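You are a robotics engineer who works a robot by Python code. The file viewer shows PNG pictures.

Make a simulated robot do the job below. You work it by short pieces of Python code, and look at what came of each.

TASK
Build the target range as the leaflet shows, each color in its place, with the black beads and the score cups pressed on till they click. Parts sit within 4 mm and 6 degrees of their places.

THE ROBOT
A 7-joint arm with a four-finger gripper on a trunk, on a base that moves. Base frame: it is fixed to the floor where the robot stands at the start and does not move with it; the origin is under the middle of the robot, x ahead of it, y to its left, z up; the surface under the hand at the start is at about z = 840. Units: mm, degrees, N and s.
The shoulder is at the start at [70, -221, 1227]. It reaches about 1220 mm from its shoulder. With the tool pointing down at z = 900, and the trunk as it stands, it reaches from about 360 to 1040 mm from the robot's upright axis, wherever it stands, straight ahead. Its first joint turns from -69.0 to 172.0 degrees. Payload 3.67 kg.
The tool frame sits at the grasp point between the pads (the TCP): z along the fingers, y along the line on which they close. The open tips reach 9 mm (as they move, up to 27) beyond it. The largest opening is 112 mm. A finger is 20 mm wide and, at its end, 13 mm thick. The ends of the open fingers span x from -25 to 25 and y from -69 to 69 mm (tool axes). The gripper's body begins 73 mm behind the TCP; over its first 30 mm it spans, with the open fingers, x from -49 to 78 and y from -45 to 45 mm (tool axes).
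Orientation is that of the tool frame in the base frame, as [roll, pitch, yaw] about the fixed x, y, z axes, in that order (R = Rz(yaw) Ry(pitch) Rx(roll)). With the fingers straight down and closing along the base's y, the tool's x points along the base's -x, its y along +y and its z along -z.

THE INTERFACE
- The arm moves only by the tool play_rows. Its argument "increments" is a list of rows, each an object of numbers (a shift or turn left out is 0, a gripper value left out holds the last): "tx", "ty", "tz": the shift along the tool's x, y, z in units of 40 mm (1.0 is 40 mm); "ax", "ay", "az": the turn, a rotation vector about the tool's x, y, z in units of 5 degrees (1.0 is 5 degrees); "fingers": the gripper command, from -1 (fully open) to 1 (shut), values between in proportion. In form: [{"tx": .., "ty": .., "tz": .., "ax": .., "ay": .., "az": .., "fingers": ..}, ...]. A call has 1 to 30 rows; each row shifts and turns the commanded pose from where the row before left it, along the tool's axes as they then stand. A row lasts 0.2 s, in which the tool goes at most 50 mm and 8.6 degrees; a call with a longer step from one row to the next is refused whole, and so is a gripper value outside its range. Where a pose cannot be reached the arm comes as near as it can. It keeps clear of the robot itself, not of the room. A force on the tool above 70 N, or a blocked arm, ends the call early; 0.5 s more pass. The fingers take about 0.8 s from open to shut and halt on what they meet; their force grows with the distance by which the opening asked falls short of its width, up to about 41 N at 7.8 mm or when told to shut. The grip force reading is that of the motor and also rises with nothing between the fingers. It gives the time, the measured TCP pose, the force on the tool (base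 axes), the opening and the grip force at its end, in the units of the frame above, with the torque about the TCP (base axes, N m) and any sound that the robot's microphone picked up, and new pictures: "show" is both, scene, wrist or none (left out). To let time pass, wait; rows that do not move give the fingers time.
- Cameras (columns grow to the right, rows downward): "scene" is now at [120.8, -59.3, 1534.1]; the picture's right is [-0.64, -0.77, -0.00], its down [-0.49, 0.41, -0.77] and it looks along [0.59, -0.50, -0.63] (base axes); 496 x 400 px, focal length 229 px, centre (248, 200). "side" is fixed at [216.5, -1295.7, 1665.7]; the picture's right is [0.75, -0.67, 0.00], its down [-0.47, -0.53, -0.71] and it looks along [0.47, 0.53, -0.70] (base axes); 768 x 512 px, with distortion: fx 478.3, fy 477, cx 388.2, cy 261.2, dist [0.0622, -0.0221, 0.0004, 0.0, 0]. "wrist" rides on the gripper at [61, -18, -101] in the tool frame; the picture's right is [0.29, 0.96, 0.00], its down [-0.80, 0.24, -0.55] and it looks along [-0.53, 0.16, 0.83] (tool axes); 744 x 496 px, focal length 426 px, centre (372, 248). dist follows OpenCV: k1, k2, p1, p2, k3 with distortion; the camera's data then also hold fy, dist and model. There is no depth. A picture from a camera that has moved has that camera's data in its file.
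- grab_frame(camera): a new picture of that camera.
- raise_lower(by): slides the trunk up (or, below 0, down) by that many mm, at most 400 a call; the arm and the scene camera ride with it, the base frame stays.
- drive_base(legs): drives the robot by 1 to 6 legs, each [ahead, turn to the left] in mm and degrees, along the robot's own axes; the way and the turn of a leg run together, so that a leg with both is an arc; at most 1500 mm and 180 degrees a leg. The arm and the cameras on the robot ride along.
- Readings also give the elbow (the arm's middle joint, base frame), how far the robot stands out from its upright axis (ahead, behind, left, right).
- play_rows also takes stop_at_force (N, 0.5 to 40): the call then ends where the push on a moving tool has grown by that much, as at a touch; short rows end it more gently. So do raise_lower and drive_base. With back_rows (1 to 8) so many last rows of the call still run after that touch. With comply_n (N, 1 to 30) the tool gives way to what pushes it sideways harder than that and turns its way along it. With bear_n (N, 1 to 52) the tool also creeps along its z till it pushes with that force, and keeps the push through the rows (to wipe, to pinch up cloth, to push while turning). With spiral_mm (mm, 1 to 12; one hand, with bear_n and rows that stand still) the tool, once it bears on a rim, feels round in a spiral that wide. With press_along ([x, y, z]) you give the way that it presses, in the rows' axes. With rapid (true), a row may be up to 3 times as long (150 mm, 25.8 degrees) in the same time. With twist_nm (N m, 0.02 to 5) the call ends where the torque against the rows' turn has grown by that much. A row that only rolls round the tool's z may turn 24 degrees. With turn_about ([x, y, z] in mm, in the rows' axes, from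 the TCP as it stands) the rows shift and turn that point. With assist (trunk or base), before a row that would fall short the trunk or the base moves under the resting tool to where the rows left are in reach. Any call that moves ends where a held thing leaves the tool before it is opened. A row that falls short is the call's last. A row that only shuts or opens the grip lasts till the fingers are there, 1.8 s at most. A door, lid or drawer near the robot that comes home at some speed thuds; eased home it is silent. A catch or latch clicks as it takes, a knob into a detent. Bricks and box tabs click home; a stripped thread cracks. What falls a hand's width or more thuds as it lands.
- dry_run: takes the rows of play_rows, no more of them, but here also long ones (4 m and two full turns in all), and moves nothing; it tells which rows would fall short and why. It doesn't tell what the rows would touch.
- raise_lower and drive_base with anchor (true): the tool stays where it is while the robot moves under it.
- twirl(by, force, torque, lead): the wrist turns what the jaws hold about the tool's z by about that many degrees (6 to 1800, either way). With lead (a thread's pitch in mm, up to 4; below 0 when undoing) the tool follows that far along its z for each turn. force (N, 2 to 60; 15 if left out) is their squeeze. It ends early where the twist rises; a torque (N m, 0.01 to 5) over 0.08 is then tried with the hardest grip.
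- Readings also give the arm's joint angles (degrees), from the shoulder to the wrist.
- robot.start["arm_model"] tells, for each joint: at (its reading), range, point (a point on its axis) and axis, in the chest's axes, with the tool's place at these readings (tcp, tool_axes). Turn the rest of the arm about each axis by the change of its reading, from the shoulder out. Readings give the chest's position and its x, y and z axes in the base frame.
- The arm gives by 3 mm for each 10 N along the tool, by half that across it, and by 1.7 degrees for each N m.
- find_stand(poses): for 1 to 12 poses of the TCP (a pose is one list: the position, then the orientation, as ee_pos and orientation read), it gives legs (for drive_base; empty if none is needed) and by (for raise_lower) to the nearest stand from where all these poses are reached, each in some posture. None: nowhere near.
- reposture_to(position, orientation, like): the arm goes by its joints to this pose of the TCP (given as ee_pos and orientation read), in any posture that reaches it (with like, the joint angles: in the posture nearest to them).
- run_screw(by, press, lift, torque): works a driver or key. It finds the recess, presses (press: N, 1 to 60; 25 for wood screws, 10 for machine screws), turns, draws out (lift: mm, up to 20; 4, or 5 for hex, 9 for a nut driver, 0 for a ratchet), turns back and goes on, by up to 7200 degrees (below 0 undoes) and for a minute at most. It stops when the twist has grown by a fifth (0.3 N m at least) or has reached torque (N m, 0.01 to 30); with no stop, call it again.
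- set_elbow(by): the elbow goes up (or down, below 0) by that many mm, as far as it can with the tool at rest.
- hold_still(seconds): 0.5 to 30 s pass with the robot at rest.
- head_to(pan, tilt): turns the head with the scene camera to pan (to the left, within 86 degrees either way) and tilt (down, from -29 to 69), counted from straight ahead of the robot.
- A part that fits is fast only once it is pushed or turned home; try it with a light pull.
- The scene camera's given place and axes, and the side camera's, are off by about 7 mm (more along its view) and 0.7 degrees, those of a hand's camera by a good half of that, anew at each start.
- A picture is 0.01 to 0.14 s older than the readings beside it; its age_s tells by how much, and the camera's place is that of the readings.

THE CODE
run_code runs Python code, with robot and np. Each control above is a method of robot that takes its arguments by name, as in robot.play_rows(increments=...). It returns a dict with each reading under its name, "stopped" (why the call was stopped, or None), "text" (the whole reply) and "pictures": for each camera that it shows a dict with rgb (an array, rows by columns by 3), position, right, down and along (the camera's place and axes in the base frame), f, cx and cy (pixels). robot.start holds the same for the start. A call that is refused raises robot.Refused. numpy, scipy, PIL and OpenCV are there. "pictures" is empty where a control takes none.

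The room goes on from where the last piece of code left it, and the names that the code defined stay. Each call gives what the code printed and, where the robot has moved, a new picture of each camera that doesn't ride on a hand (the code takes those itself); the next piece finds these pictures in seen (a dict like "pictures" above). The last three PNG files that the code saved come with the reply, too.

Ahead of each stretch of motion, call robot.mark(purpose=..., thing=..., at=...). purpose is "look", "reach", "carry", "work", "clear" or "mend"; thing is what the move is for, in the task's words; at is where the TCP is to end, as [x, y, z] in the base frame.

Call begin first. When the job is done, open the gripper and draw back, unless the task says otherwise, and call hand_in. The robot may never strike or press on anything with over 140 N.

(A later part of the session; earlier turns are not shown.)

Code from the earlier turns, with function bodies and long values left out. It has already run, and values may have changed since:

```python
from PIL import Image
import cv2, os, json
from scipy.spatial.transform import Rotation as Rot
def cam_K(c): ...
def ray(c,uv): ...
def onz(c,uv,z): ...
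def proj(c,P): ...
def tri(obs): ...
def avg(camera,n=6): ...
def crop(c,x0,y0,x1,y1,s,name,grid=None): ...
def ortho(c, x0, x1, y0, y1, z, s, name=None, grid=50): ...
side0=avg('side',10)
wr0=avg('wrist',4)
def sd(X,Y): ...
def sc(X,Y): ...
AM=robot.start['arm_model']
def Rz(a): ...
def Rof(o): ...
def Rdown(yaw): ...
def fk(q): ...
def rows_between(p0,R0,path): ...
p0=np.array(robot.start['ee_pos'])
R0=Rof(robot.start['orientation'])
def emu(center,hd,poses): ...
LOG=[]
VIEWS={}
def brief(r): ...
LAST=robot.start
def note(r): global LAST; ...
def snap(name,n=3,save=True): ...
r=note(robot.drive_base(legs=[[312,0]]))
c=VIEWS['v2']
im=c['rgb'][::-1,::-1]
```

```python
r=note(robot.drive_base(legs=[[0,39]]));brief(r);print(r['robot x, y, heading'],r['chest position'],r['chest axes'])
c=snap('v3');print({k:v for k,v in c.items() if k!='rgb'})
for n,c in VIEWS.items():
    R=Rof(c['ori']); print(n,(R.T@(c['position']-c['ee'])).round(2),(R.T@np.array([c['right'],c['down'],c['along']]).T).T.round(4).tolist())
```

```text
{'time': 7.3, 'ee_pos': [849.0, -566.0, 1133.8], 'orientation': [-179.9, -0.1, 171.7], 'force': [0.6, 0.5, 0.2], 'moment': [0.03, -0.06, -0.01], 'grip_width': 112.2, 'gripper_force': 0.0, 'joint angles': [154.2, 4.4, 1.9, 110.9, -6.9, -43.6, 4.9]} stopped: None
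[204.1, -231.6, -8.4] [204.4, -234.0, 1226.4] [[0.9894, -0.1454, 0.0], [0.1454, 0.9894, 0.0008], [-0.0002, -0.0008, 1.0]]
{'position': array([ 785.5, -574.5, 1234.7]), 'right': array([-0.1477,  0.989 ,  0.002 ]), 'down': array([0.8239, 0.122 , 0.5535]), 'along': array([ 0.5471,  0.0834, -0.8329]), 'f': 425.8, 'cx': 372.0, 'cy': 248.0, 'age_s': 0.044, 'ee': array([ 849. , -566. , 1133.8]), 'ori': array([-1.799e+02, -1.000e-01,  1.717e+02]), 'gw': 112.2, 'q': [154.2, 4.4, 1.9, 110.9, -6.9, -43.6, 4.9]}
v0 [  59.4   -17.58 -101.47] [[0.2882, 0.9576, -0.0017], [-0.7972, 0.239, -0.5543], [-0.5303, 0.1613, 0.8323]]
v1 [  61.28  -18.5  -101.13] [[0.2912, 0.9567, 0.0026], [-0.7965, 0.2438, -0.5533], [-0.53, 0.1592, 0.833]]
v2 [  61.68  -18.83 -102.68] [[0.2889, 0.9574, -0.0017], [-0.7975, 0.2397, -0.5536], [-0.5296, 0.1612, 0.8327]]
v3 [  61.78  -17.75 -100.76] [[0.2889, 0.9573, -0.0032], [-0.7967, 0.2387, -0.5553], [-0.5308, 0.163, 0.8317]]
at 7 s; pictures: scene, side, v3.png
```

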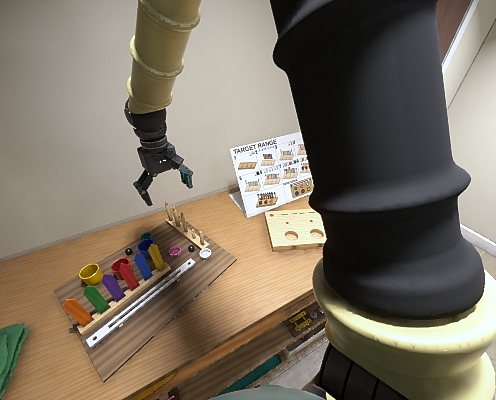

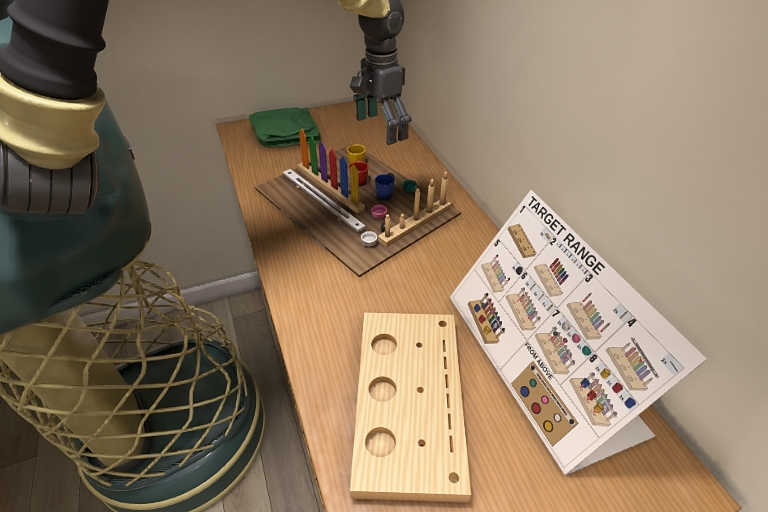

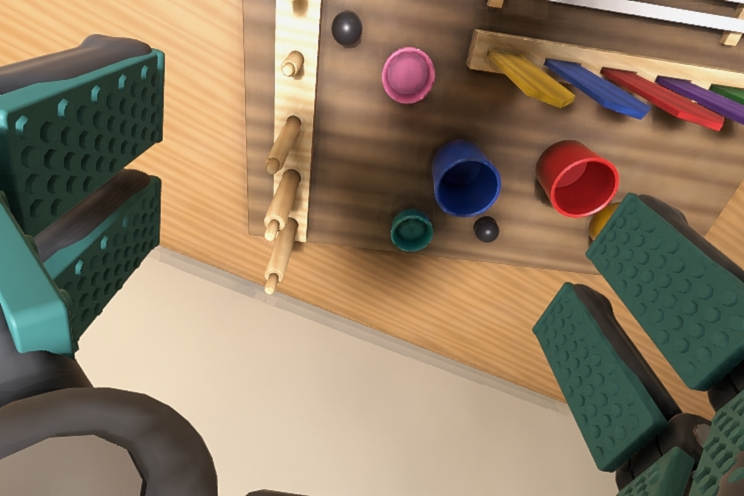

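```python
from scipy.spatial.transform import Slerp
from scipy.interpolate import CubicSpline
T_NOM=np.array([61.1,-18.1,-101.2])
_Rs=[Rof(c['ori']).T@np.array([c['right'],c['down'],c['along']]).T for c in VIEWS.values()]
R_NOM=Rot.from_matrix(np.array(_Rs)).mean().as_matrix()   # columns: camera axes in tool frame
def tool_from_cam(c):
    Rc=Rot.from_matrix(np.array([c['right'],c['down'],c['along']]).T).as_matrix()
    R=Rc@R_NOM.T; return c['position']-R@T_NOM,R
def tool_est(c):
    p,R=tool_from_cam(c)
    return (p+c['ee'])/2,Rot.from_matrix(np.array([R,Rof(c['ori'])])).mean().as_matrix()
CMD=list(tool_est(VIEWS['v3']))
FING=-1.0
def fcmd(w): return float(np.clip(1-2*w/112.,-1,1))
def polyline_round(W,rad):
    W=[np.array(w,float) for w in W]; out=[W[0]]
    for i in range(1,len(W)-1):
        a,b,c_=W[i-1],W[i],W[i+1]
        la=np.linalg.norm(b-a);lc=np.linalg.norm(c_-b)
        r_=rad[i-1] if hasattr(rad,'__len__') else rad
        ra=min(r_,la*(1. if i==1 else .5)); rc=min(r_,lc*(1. if i==len(W)-2 else .5))
        s=b+(a-b)/la*ra; e=b+(c_-b)/lc*rc
        for t in np.linspace(0,1,25): out.append((1-t)**2*s+2*t*(1-t)*b+t*t*e)
    out.append(W[-1]); P=np.array(out)
    keep=np.r_[True,np.linalg.norm(np.diff(P,axis=0),axis=1)>1e-6]
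    return P[keep]
def plan(W,R1=None,f=None,v=42,rad=50,rot=(0,1),fr=(0,1),n=None,wmax=7.8):
    p0,R0=CMD
    R1=R0 if R1 is None else R1
    P=polyline_round([p0]+list(W),rad)
    if len(P)<2: P=np.array([p0,p0+1e-5])
    s=np.r_[0,np.cumsum(np.linalg.norm(np.diff(P,axis=0),axis=1))];L=s[-1]
    rv=Rot.from_matrix(R0.T@R1).as_rotvec();A=np.degrees(np.linalg.norm(rv))
    N=n or 2
    while True:
        k=np.arange(N)+.5; ramp=min(3.,N/2)
        w=np.minimum(1,np.minimum(k,N-k)/ramp); u=np.cumsum(w)/w.sum()
        ur=np.clip((u-rot[0])/(rot[1]-rot[0]),0,1)
        if n or (np.max(np.diff(np.r_[0,u]))*L<=v and np.max(np.diff(np.r_[0,ur]))*A<=wmax): break
        N+=1
    path=[]
    for ui,uri in zip(u,ur):
        p=np.array([np.interp(ui*L,s,P[:,j]) for j in range(3)])
        R=R0@Rot.from_rotvec(rv*uri).as_matrix()
        ff=None
        if f is not None:
            uf=np.clip((ui-fr[0])/(fr[1]-fr[0]),0,1)
            ff=None if uf<=0 else FING+(f-FING)*uf
        path.append((p,R,ff))
    return path
def run(path,quiet=False,**kw):
    global FING
    for i in range(0,len(path),30):
        part=path[i:i+30]
        rows=rows_between(CMD[0],CMD[1],part)
        r=note(robot.play_rows(increments=rows,**kw))
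        CMD[0],CMD[1]=np.array(part[-1][0],float),part[-1][1]
        for it in part:
            if len(it)>2 and it[2] is not None: FING=it[2]
        if not quiet: brief(r)
        if r['stopped']: break
    if not quiet: print('   meas-cmd',(np.array(r['ee_pos'])-CMD[0]).round(1),np.degrees(Rot.from_matrix(Rof(r['orientation'])@CMD[1].T).as_rotvec()).round(2))
    return r
def go(W,R1=None,f=None,v=42,rad=50,rot=(0,1),fr=(0,1),n=None,**kw):
    return run(plan(W,R1,f,v,rad,rot,fr,n),**kw)
def check(path):
    return robot.dry_run(increments=rows_between(CMD[0],CMD[1],path[:30]))['text']
pa=plan([[846,-364,1040]],Rdown(-90),fcmd(36))
print(len(pa),check(pa))
robot.mark(purpose='reach',thing='red picket',at=[846,-364,975])
run(pa);c=snap('v4');print(tool_from_cam(c)[0]-CMD[0])
```

```text
16 every row is in reach
{'time': 10.8, 'ee_pos': [845.8, -362.8, 1040.0], 'orientation': [-179.9, 0.0, -89.8], 'force': [-0.6, 0.1, 0.5], 'moment': [-0.04, -0.04, -0.01], 'grip_width': 36.7, 'gripper_force': 0.1, 'joint angles': [141.3, 7.3, 28.5, 113.1, -36.8, -40.0, -49.5]} stopped: None
    ["joints allow a turn about the tool's z of: [110.0, -150.0]"]
   meas-cmd [-0.2  1.2  0. ] [ 0.  -0.1  0.2]
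[1.31102225 1.83074454 1.60210561]
at 11 s; pictures: scene, side, v4.png
```

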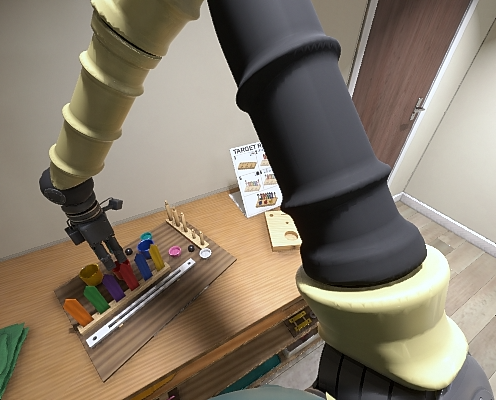

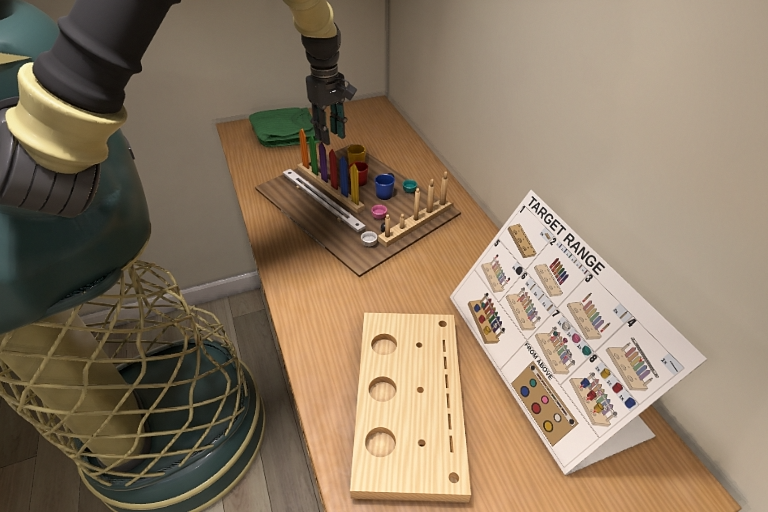

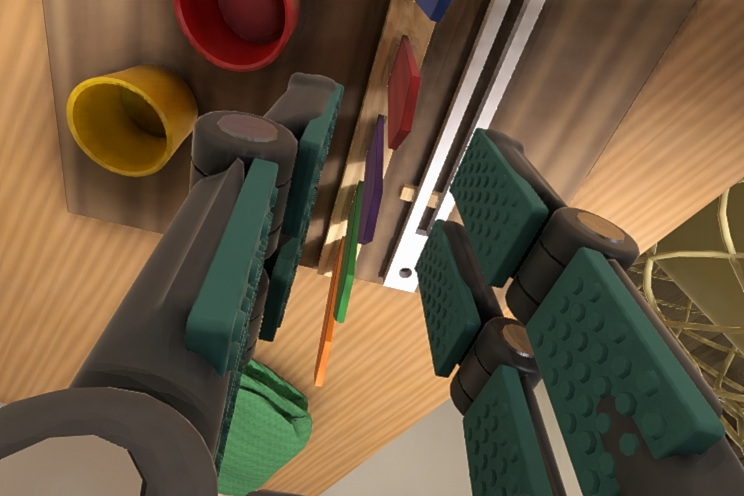

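```python
crop(VIEWS['v4'],290,20,480,400,4,'a.png',10)
crop(VIEWS['v0'],150,110,400,360,5,'b.png',10)
crop(VIEWS['v3'],460,0,744,230,5,'c.png',10)
```

```text
at 11 s; pictures: a.png, b.png, c.png
```

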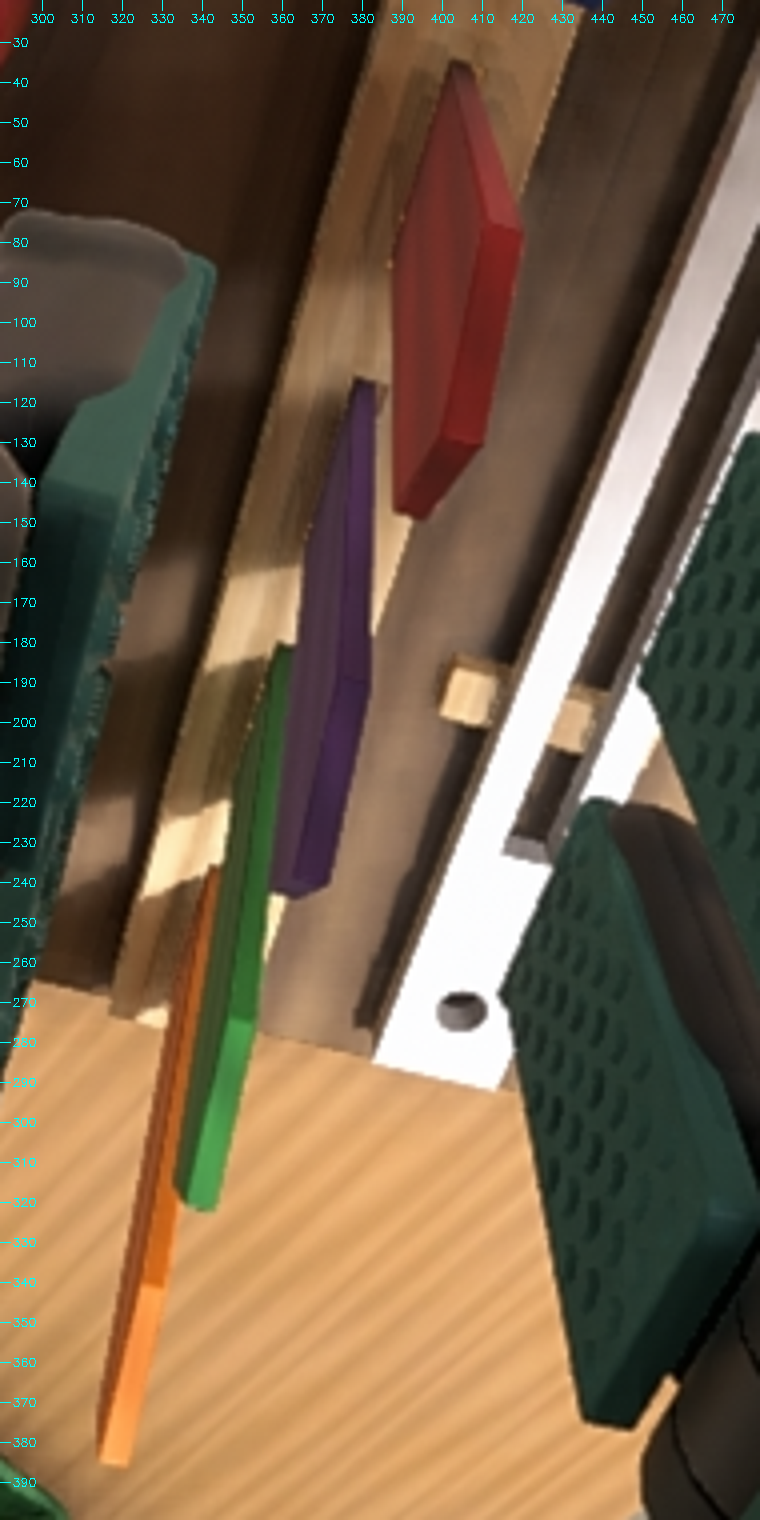

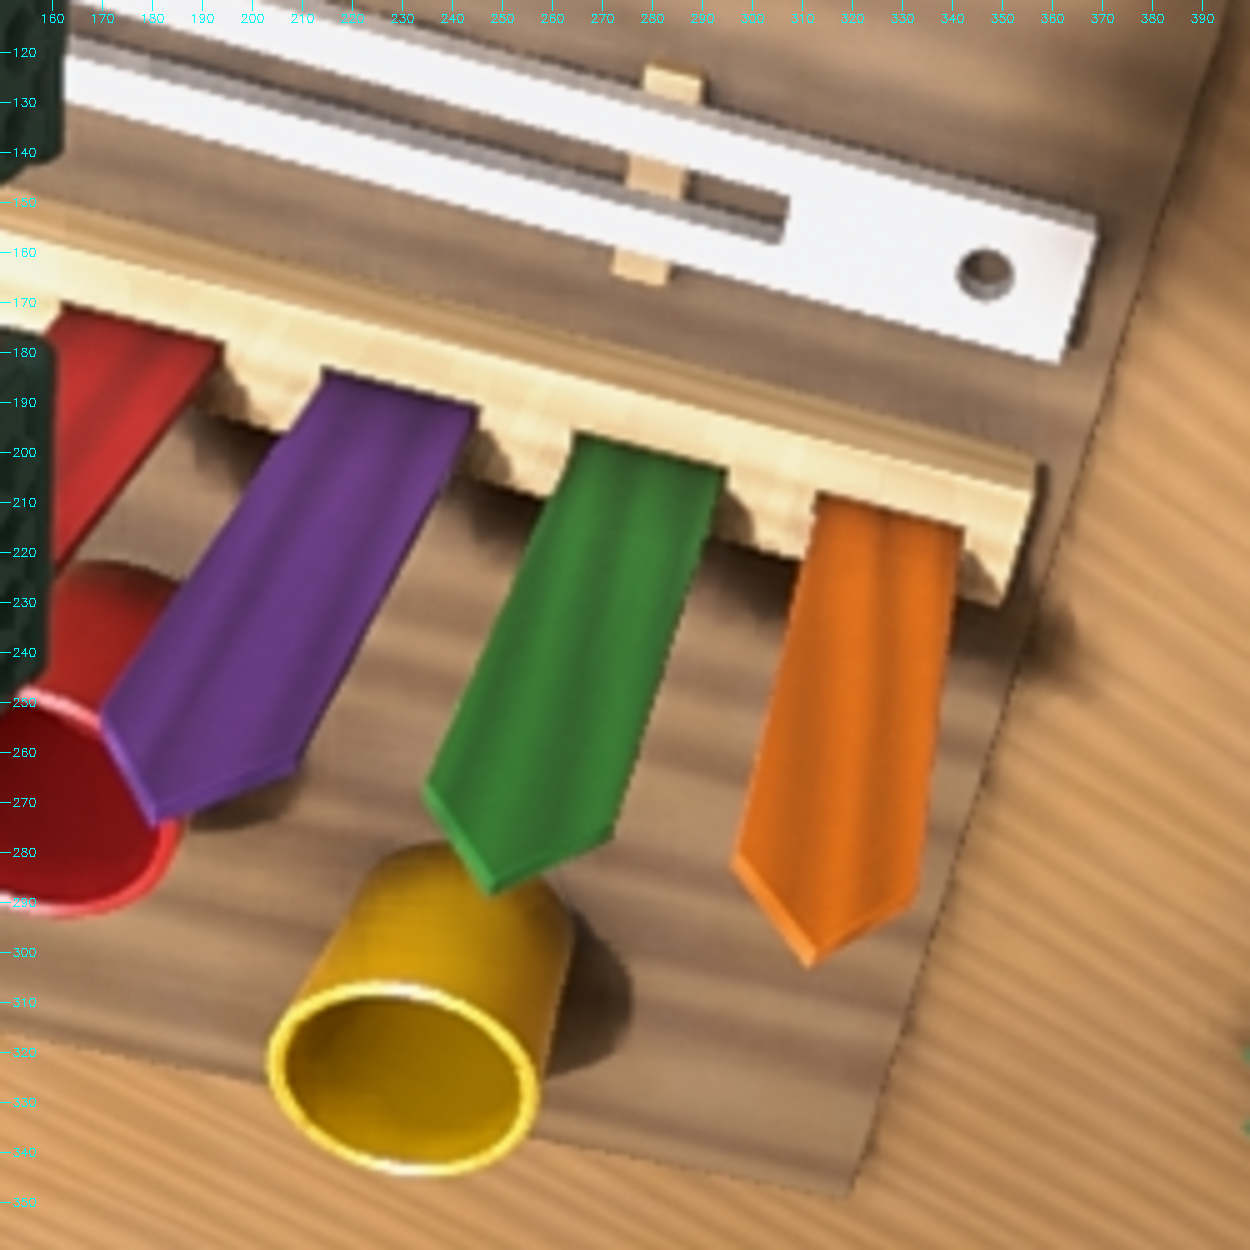

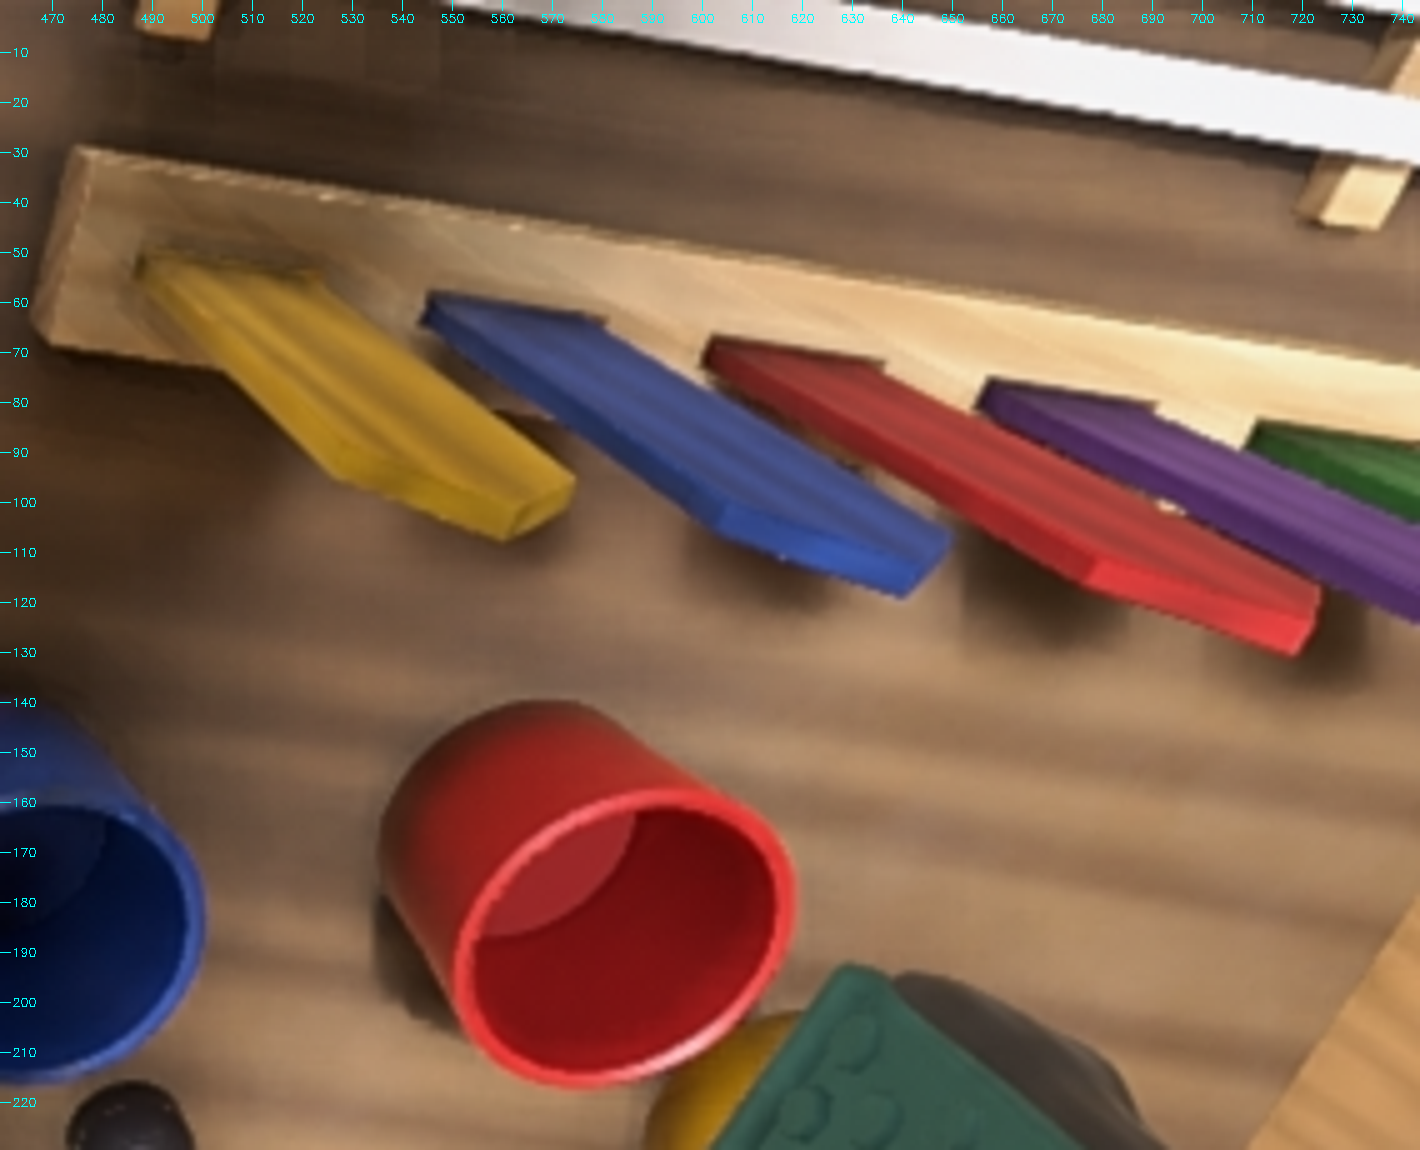

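```python
from scipy.optimize import least_squares
def cc(x0,y0,s): return lambda X,Y:(x0+(X+.5)/s-.5,y0+(Y+.5)/s-.5)
OBS={}
def ob(view,name,uv,sig=0.6): OBS[(view,name)]=(np.array(uv,float),sig)
f4=cc(290,20,4);f0=cc(150,110,5);f3=cc(460,0,5)
for n,p in dict(red_t=(466,442.5),red_s=(503,227),pur_t=(313,883),pur_s=(356,680),grn_t=(202,1209),grn_s=(241,1019),org_t=(117,1466),org_s=(153,1286),railL=(462,1011),railLb=(373,1063),railLf=(500,1088),slotLb=(503,853),slotLf=(546,864)).items(): ob('v4',n,f4(*p))
for n,p in dict(org_t=(811,961),org_s=(737,862),grn_t=(493,888),grn_s=(428,792),pur_t=(155,820),pur_s=(104,718),railL=(986,274),railLb=(1058,363),railLf=(1097,235),slotLb=(780,243),slotLf=(790,197),trayBL=(850,1196)).items(): ob('v0',n,f0(*p))
for n,p in dict(red_t=(1302,637),red_s=(1093,571),blu_t=(909,583),yel_t=(511,526)).items(): ob('v3',n,f3(*p))
ob('v4','trayBL',(67.5,210.5),1)
def blob(c,uv,rad,dark=True,ch=2):
    im=c['rgb'][...,ch].astype(float)
    x,y=int(round(uv[0])),int(round(uv[1]))
    x0,y0=max(x-rad,0),max(y-rad,0)
    sub=im[y0:y+rad+1,x0:x+rad+1]
    S=4;big=cv2.resize(sub,None,fx=S,fy=S,interpolation=cv2.INTER_CUBIC)
    cy_,cx_=int((y-y0+.5)*S),int((x-x0+.5)*S)
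    inn=np.median(big[cy_-3:cy_+4,cx_-3:cx_+4]); out=np.median(np.r_[big[0],big[-1],big[:,0],big[:,-1]])
    m=((big<(inn+out)/2) if dark else (big>(inn+out)/2)).astype(np.uint8)
    n,lab=cv2.connectedComponents(m); l=lab[cy_,cx_]
    ys,xs=np.nonzero(lab==l)
    P=np.c_[x0+(xs+.5)/S-.5,y0+(ys+.5)/S-.5]
    return P.mean(0),P
B={'v2':dict(PL=(486,267.5),PR=(169.5,216.5),HL=(447.5,216),HM=(341.5,197.5),HR=(229.5,178.5),S1=(433,259),S2=(394,253),S3=(354,246.5),S4=(313,240),S5=(271.5,233),S6=(229,226.5)),
   'v1':dict(PL=(392,438),HL=(360,412.5),HM=(284.5,403.5),HR=(206,394.5)),
   'side':dict(PL=(442,323.5),PR=(453.5,477.5),HL=(418.5,344.5),HM=(420,389.5),HR=(421.5,442.5))}
for v,d in B.items():
    c=side0 if v=='side' else VIEWS[v]
    for n,uv in d.items():
        rad={'v2':12 if n[0]!='S' else 18,'v1':8,'side':7}[v]
        if (v,n)==('v2','PR'): m=np.array(cc(140,160,4)(119.5,229));P=[0]
        else: m,P=blob(c,uv,rad)
        print(v,n,m.round(2),len(P)/16); ob(v,n,m,0.4)
for n,p in dict(org_t=(372,112),grn_t=(430,150),pur_t=(490,190),red_t=(553,233),blu_t=(618,277),yel_t=(686,320),railL=(297,377)).items(): ob('side',n,sd(*p),0.7)
crop(VIEWS['v1'],120,290,460,460,4,'a.png',20)
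crop(side0,340,300,490,510,6,'b.png',10)
```

```text
v2 PL [485.91 267.89] 164.8125
v2 PR [169.5  216.88] 0.0625
v2 HL [447.71 216.47] 119.875
v2 HM [341.57 198.13] 133.4375
v2 HR [229.56 178.77] 147.3125
v2 S1 [433.19 259.39] 99.5625
v2 S2 [393.88 253.03] 106.5625
v2 S3 [354.03 246.84] 115.5
v2 S4 [313.11 240.23] 111.25
v2 S5 [271.61 233.39] 112.0
v2 S6 [228.87 226.6 ] 125.5625
v1 PL [391.84 438.19] 57.4375
v1 HL [359.54 412.27] 36.375
v1 HM [284.07 403.47] 39.5
v1 HR [205.7  394.48] 42.5
side PL [442.08 323.37] 39.875
side PR [453.32 477.22] 88.6875
side HL [418.62 344.53] 23.75
side HM [419.82 389.4 ] 32.75
side HR [421.28 442.56] 43.6875
at 11 s; pictures: a.png, b.png
```

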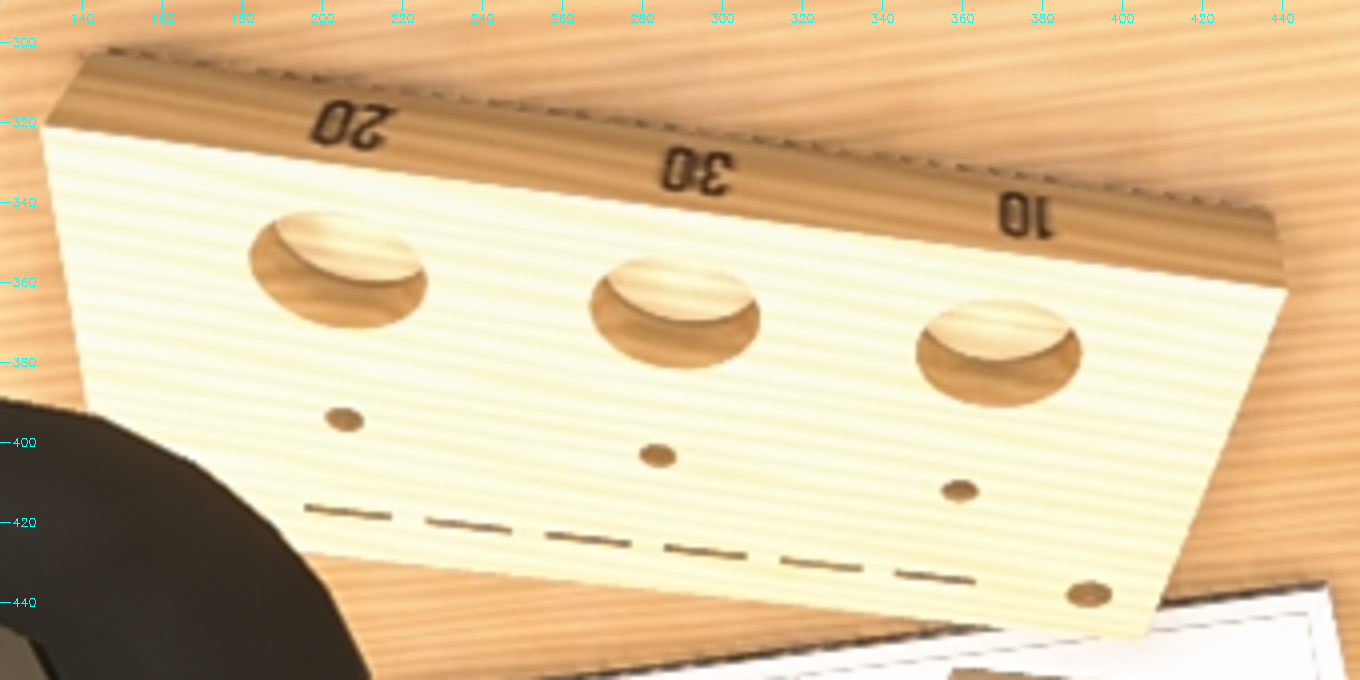

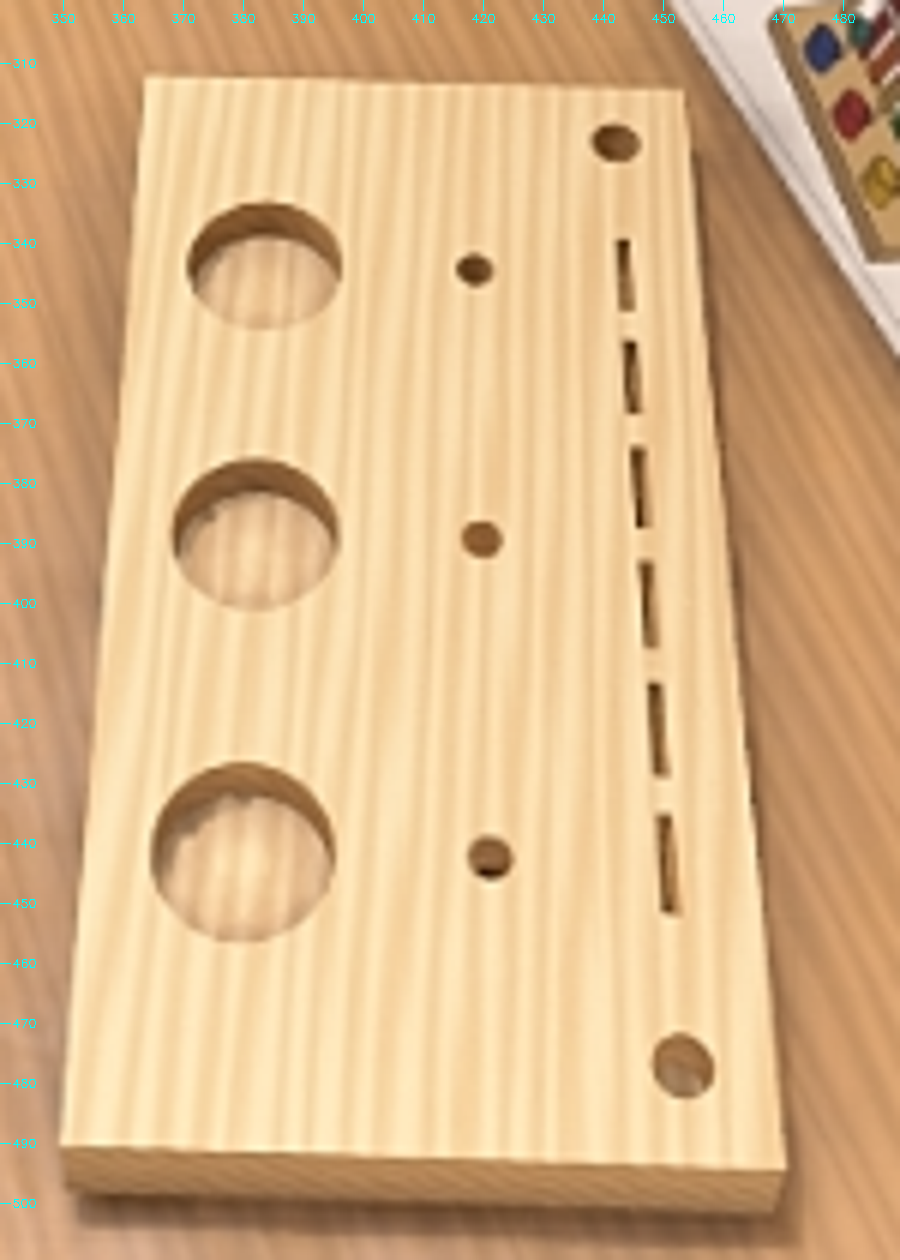

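```python
f1=cc(120,290,4);fs=cc(340,300,6);f2=cc(140,160,4)
for n,p in dict(S1=(935,577),S2=(821,564),S3=(705.5,552),S4=(588,539.5),S5=(468.5,525.5),S6=(347.5,512),CFL=(1288,290),CFR=(43,126),CBL=(1145,638)).items(): ob('v1',n,f1(*p),0.5)
for n,p in dict(S1=(625,274),S2=(631,376),S3=(640,486),S4=(649,604),S5=(658,729),S6=(667.5,863),CFL=(146,76),CBL=(684,90),CFR=(59,1145),CBR=(787,1169)).items(): ob('side',n,fs(*p),0.5)
ob('v2','CBL',f2(1446,523),0.6);ob('v2','CFL',(583.5,111),0.8);ob('v2','CFR',(117.5,14),0.8)
# board frame: origin middle of fence line, u = left->right, n = toward the back
def board_pts(b):
    x,y,z,th,post,pitch,hs,hn,hl,bk,fr_=b
    u=np.array([np.cos(np.radians(th)),np.sin(np.radians(th)),0]);n=np.array([-u[1],u[0],0]);o=np.array([x,y,z])
    d={'PL':(-post,0),'PR':(post,0),'HL':(-hs,-hn),'HM':(0,-hn),'HR':(hs,-hn),'CBL':(-hl,bk),'CBR':(hl,bk),'CFL':(-hl,-fr_),'CFR':(hl,-fr_)}
    for i in range(6): d['S%d'%(i+1)]=((i-2.5)*pitch,0)
    return {k:o+a*u+b_*n for k,(a,b_) in d.items()}
BP=np.array([610,-1020,865,-137,155,40,100,55,180,22,160.])
HE=np.zeros(6);SE=np.zeros(6);PTS={};DV={}
POSE_SIG={}   # per-view sigma override
def wcam(c,he=None,dv=None,pose=None):
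    he=HE if he is None else he
    p,R=pose if pose is not None else c.get('pose') or tool_est(c)
    if dv is not None:
        p=p+dv[:3];R=Rot.from_rotvec(np.radians(dv[3:])).as_matrix()@R
    Rc=R@Rot.from_rotvec(np.radians(he[3:])).as_matrix()@R_NOM
    d=dict(c);d.update(position=p+R@(T_NOM+he[:3]),right=Rc[:,0],down=Rc[:,1],along=Rc[:,2]);return d
def scam(c,se=None):
    se=SE if se is None else se
    Rc=Rot.from_rotvec(np.radians(se[3:])).as_matrix()@Rot.from_matrix(np.array([side0['right'],side0['down'],side0['along']]).T).as_matrix()
    d=dict(c);d.update(position=side0['position']+se[:3],right=Rc[:,0],down=Rc[:,1],along=Rc[:,2]);return d
def W(n): return wcam(VIEWS[n],dv=DV.get(n))
TOOLOBS=[]  # (uv, kind, value, sigma): constraints on things fixed in the tool
EXTRA=[]
def BA(verbose=True):
    global HE,SE,BP,COV
    bn=set(board_pts(BP))
    names=sorted({n for v,n in OBS if n not in bn and sum(1 for vv,nn in OBS if nn==n)>=2})
    vs=sorted({v for v,n in OBS if v!='side'})
    for v in vs:
        if 'pose' not in VIEWS[v]: VIEWS[v]['pose']=tool_est(VIEWS[v])
    for n in names:
        if n not in PTS: PTS[n]=tri([(scam(side0) if v=='side' else W(v),uv) for (v,nn),(uv,s) in OBS.items() if nn==n])[0]
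    x0=np.r_[HE,SE,BP,np.concatenate([DV.get(v,np.zeros(6)) for v in vs]),np.concatenate([PTS[n] for n in names])]
    nb=len(BP)
    def unpack(x):
        he,se,b=x[:6],x[6:12],x[12:12+nb];k=12+nb
        dv={v:x[k+6*i:k+6*i+6] for i,v in enumerate(vs)};k+=6*len(vs)
        P={n:x[k+3*i:k+3*i+3] for i,n in enumerate(names)};P.update(board_pts(b));return he,se,b,dv,P
    byv={v:[(n,uv,s) for (vv,n),(uv,s) in OBS.items() if vv==v and (n in bn or n in names)] for v in vs+['side']}
    def res(x,det=False):
        he,se,b,dv,P=unpack(x);out=[he[:3]/3.,he[3:]/0.35,se[:3]/7,se[3:]/0.7];D={}
        for v,l in byv.items():
            if v!='side':
                sp,sr=POSE_SIG.get(v,(0.45,0.08)); out+=[dv[v][:3]/sp,dv[v][3:]/sr]
            if not l: continue
            c=scam(side0,se) if v=='side' else wcam(VIEWS[v],he,dv[v])
            e=proj(c,[P[n] for n,_,_ in l])-np.array([uv for _,uv,_ in l])
            out.append((e/np.array([s for _,_,s in l])[:,None]).ravel());D[v]={l[i][0]:e[i].round(1).tolist() for i in range(len(l))}
        for fn in EXTRA: out.append(np.atleast_1d(fn(he,b,dv,P)))
        return D if det else np.concatenate(out)
    s=least_squares(res,x0,loss='soft_l1',f_scale=2.,x_scale='jac')
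    HE,SE,BP,dv,P=unpack(s.x);DV.update(dv);PTS.update(P)
    COV=np.linalg.inv(s.jac.T@s.jac);sg=np.sqrt(np.diag(COV))
    print('cost',round(s.cost,1),'n',len(s.fun)-len(s.x));print('HE',HE.round(2),'+-',sg[:6].round(2));print('SE',SE.round(2));print('BP',BP.round(2),'+-',sg[12:12+nb].round(2))
    if verbose:
        for v,d in res(s.x,True).items(): print(v,DV.get(v,np.zeros(1)).round(2),{k:e for k,e in d.items() if max(map(abs,e))>0.7})
        for n in names: print(n,PTS[n].round(1))
POSE_SIG['v2']=(1.0,0.15);POSE_SIG['v1']=(0.7,0.15);POSE_SIG['v3']=(0.6,0.12)
np.set_printoptions(suppress=True,linewidth=200)
BA()
```

```text
cost 13.2 n 99
HE [-8.55 -0.97  1.22 -0.12 -0.14  0.13] +- [0.98 0.75 2.95 0.1  0.16 0.15]
SE [-4.77 -3.62  7.12 -0.11 -0.49  0.17]
BP [  605.6  -1027.25   883.89  -133.05   154.66    39.98    99.97    49.8    179.85    24.67   164.38] +- [1.79 1.5  3.51 0.14 0.73 0.19 0.47 0.34 0.8  0.53 0.81]
v0 [-0.01 -0.04 -0.07  0.02 -0.02 -0.  ] {}
v1 [ 0.1  -0.15 -0.   -0.01  0.02  0.04] {}
v2 [-0.27  0.39 -0.23 -0.03  0.11  0.  ] {}
v3 [ 0.13 -0.05  0.01 -0.01 -0.02 -0.01] {}
v4 [-0.03  0.06  0.09 -0.01  0.03 -0.01] {}
side [0.] {}
blu_t [ 841.9 -418.9  997.9]
grn_s [ 840.2 -295.1  981.1]
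grn_t [ 840.2 -281.2  999. ]
org_s [ 839.9 -249.   981.3]
org_t [ 839.7 -235.5  999.8]
pur_s [ 840.3 -341.1  981.1]
pur_t [ 840.7 -327.4  999.6]
railL [ 782.6 -230.4  875.7]
railLb [ 795.4 -213.4  876.1]
railLf [ 769.3 -214.   875.9]
red_s [ 840.9 -387.4  981.6]
red_t [ 840.8 -373.3  999.1]
slotLb [ 787.4 -266.9  875.7]
slotLf [ 778.8 -266.8  875.3]
trayBL [1041.5 -198.8  856. ]
yel_t [ 842.1 -465.5  999.1]
at 11 s; pictures: none, as the robot has not moved
```

```python
def tcam(he=None):
    c=dict(VIEWS['v0']);return wcam(c,he,None,(np.zeros(3),np.eye(3)))
FP=[(x,y,9) for y in (-56.1,56.1) for x in (25,5,-5,-25)]
for he in (np.zeros(6),HE,HE+[0,0,10,0,0,0]): print(proj(tcam(he),FP).round(0).tolist())
crop(VIEWS['v1'],0,20,200,370,4,'a.png',10)
crop(VIEWS['v2'],510,170,744,490,4,'b.png',10)
crop(VIEWS['v4'],170,50,650,400,3,'c.png',20)
```

```text
[[181.0, 80.0], [177.0, 154.0], [176.0, 186.0], [173.0, 243.0], [582.0, 198.0], [547.0, 253.0], [531.0, 277.0], [503.0, 320.0]]
[[185.0, 44.0], [181.0, 126.0], [179.0, 161.0], [176.0, 222.0], [604.0, 172.0], [565.0, 232.0], [548.0, 258.0], [518.0, 304.0]]
[[168.0, 52.0], [165.0, 139.0], [164.0, 176.0], [162.0, 240.0], [621.0, 188.0], [579.0, 250.0], [560.0, 277.0], [527.0, 325.0]]
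at 11 s; pictures: a.png, b.png, c.png
```

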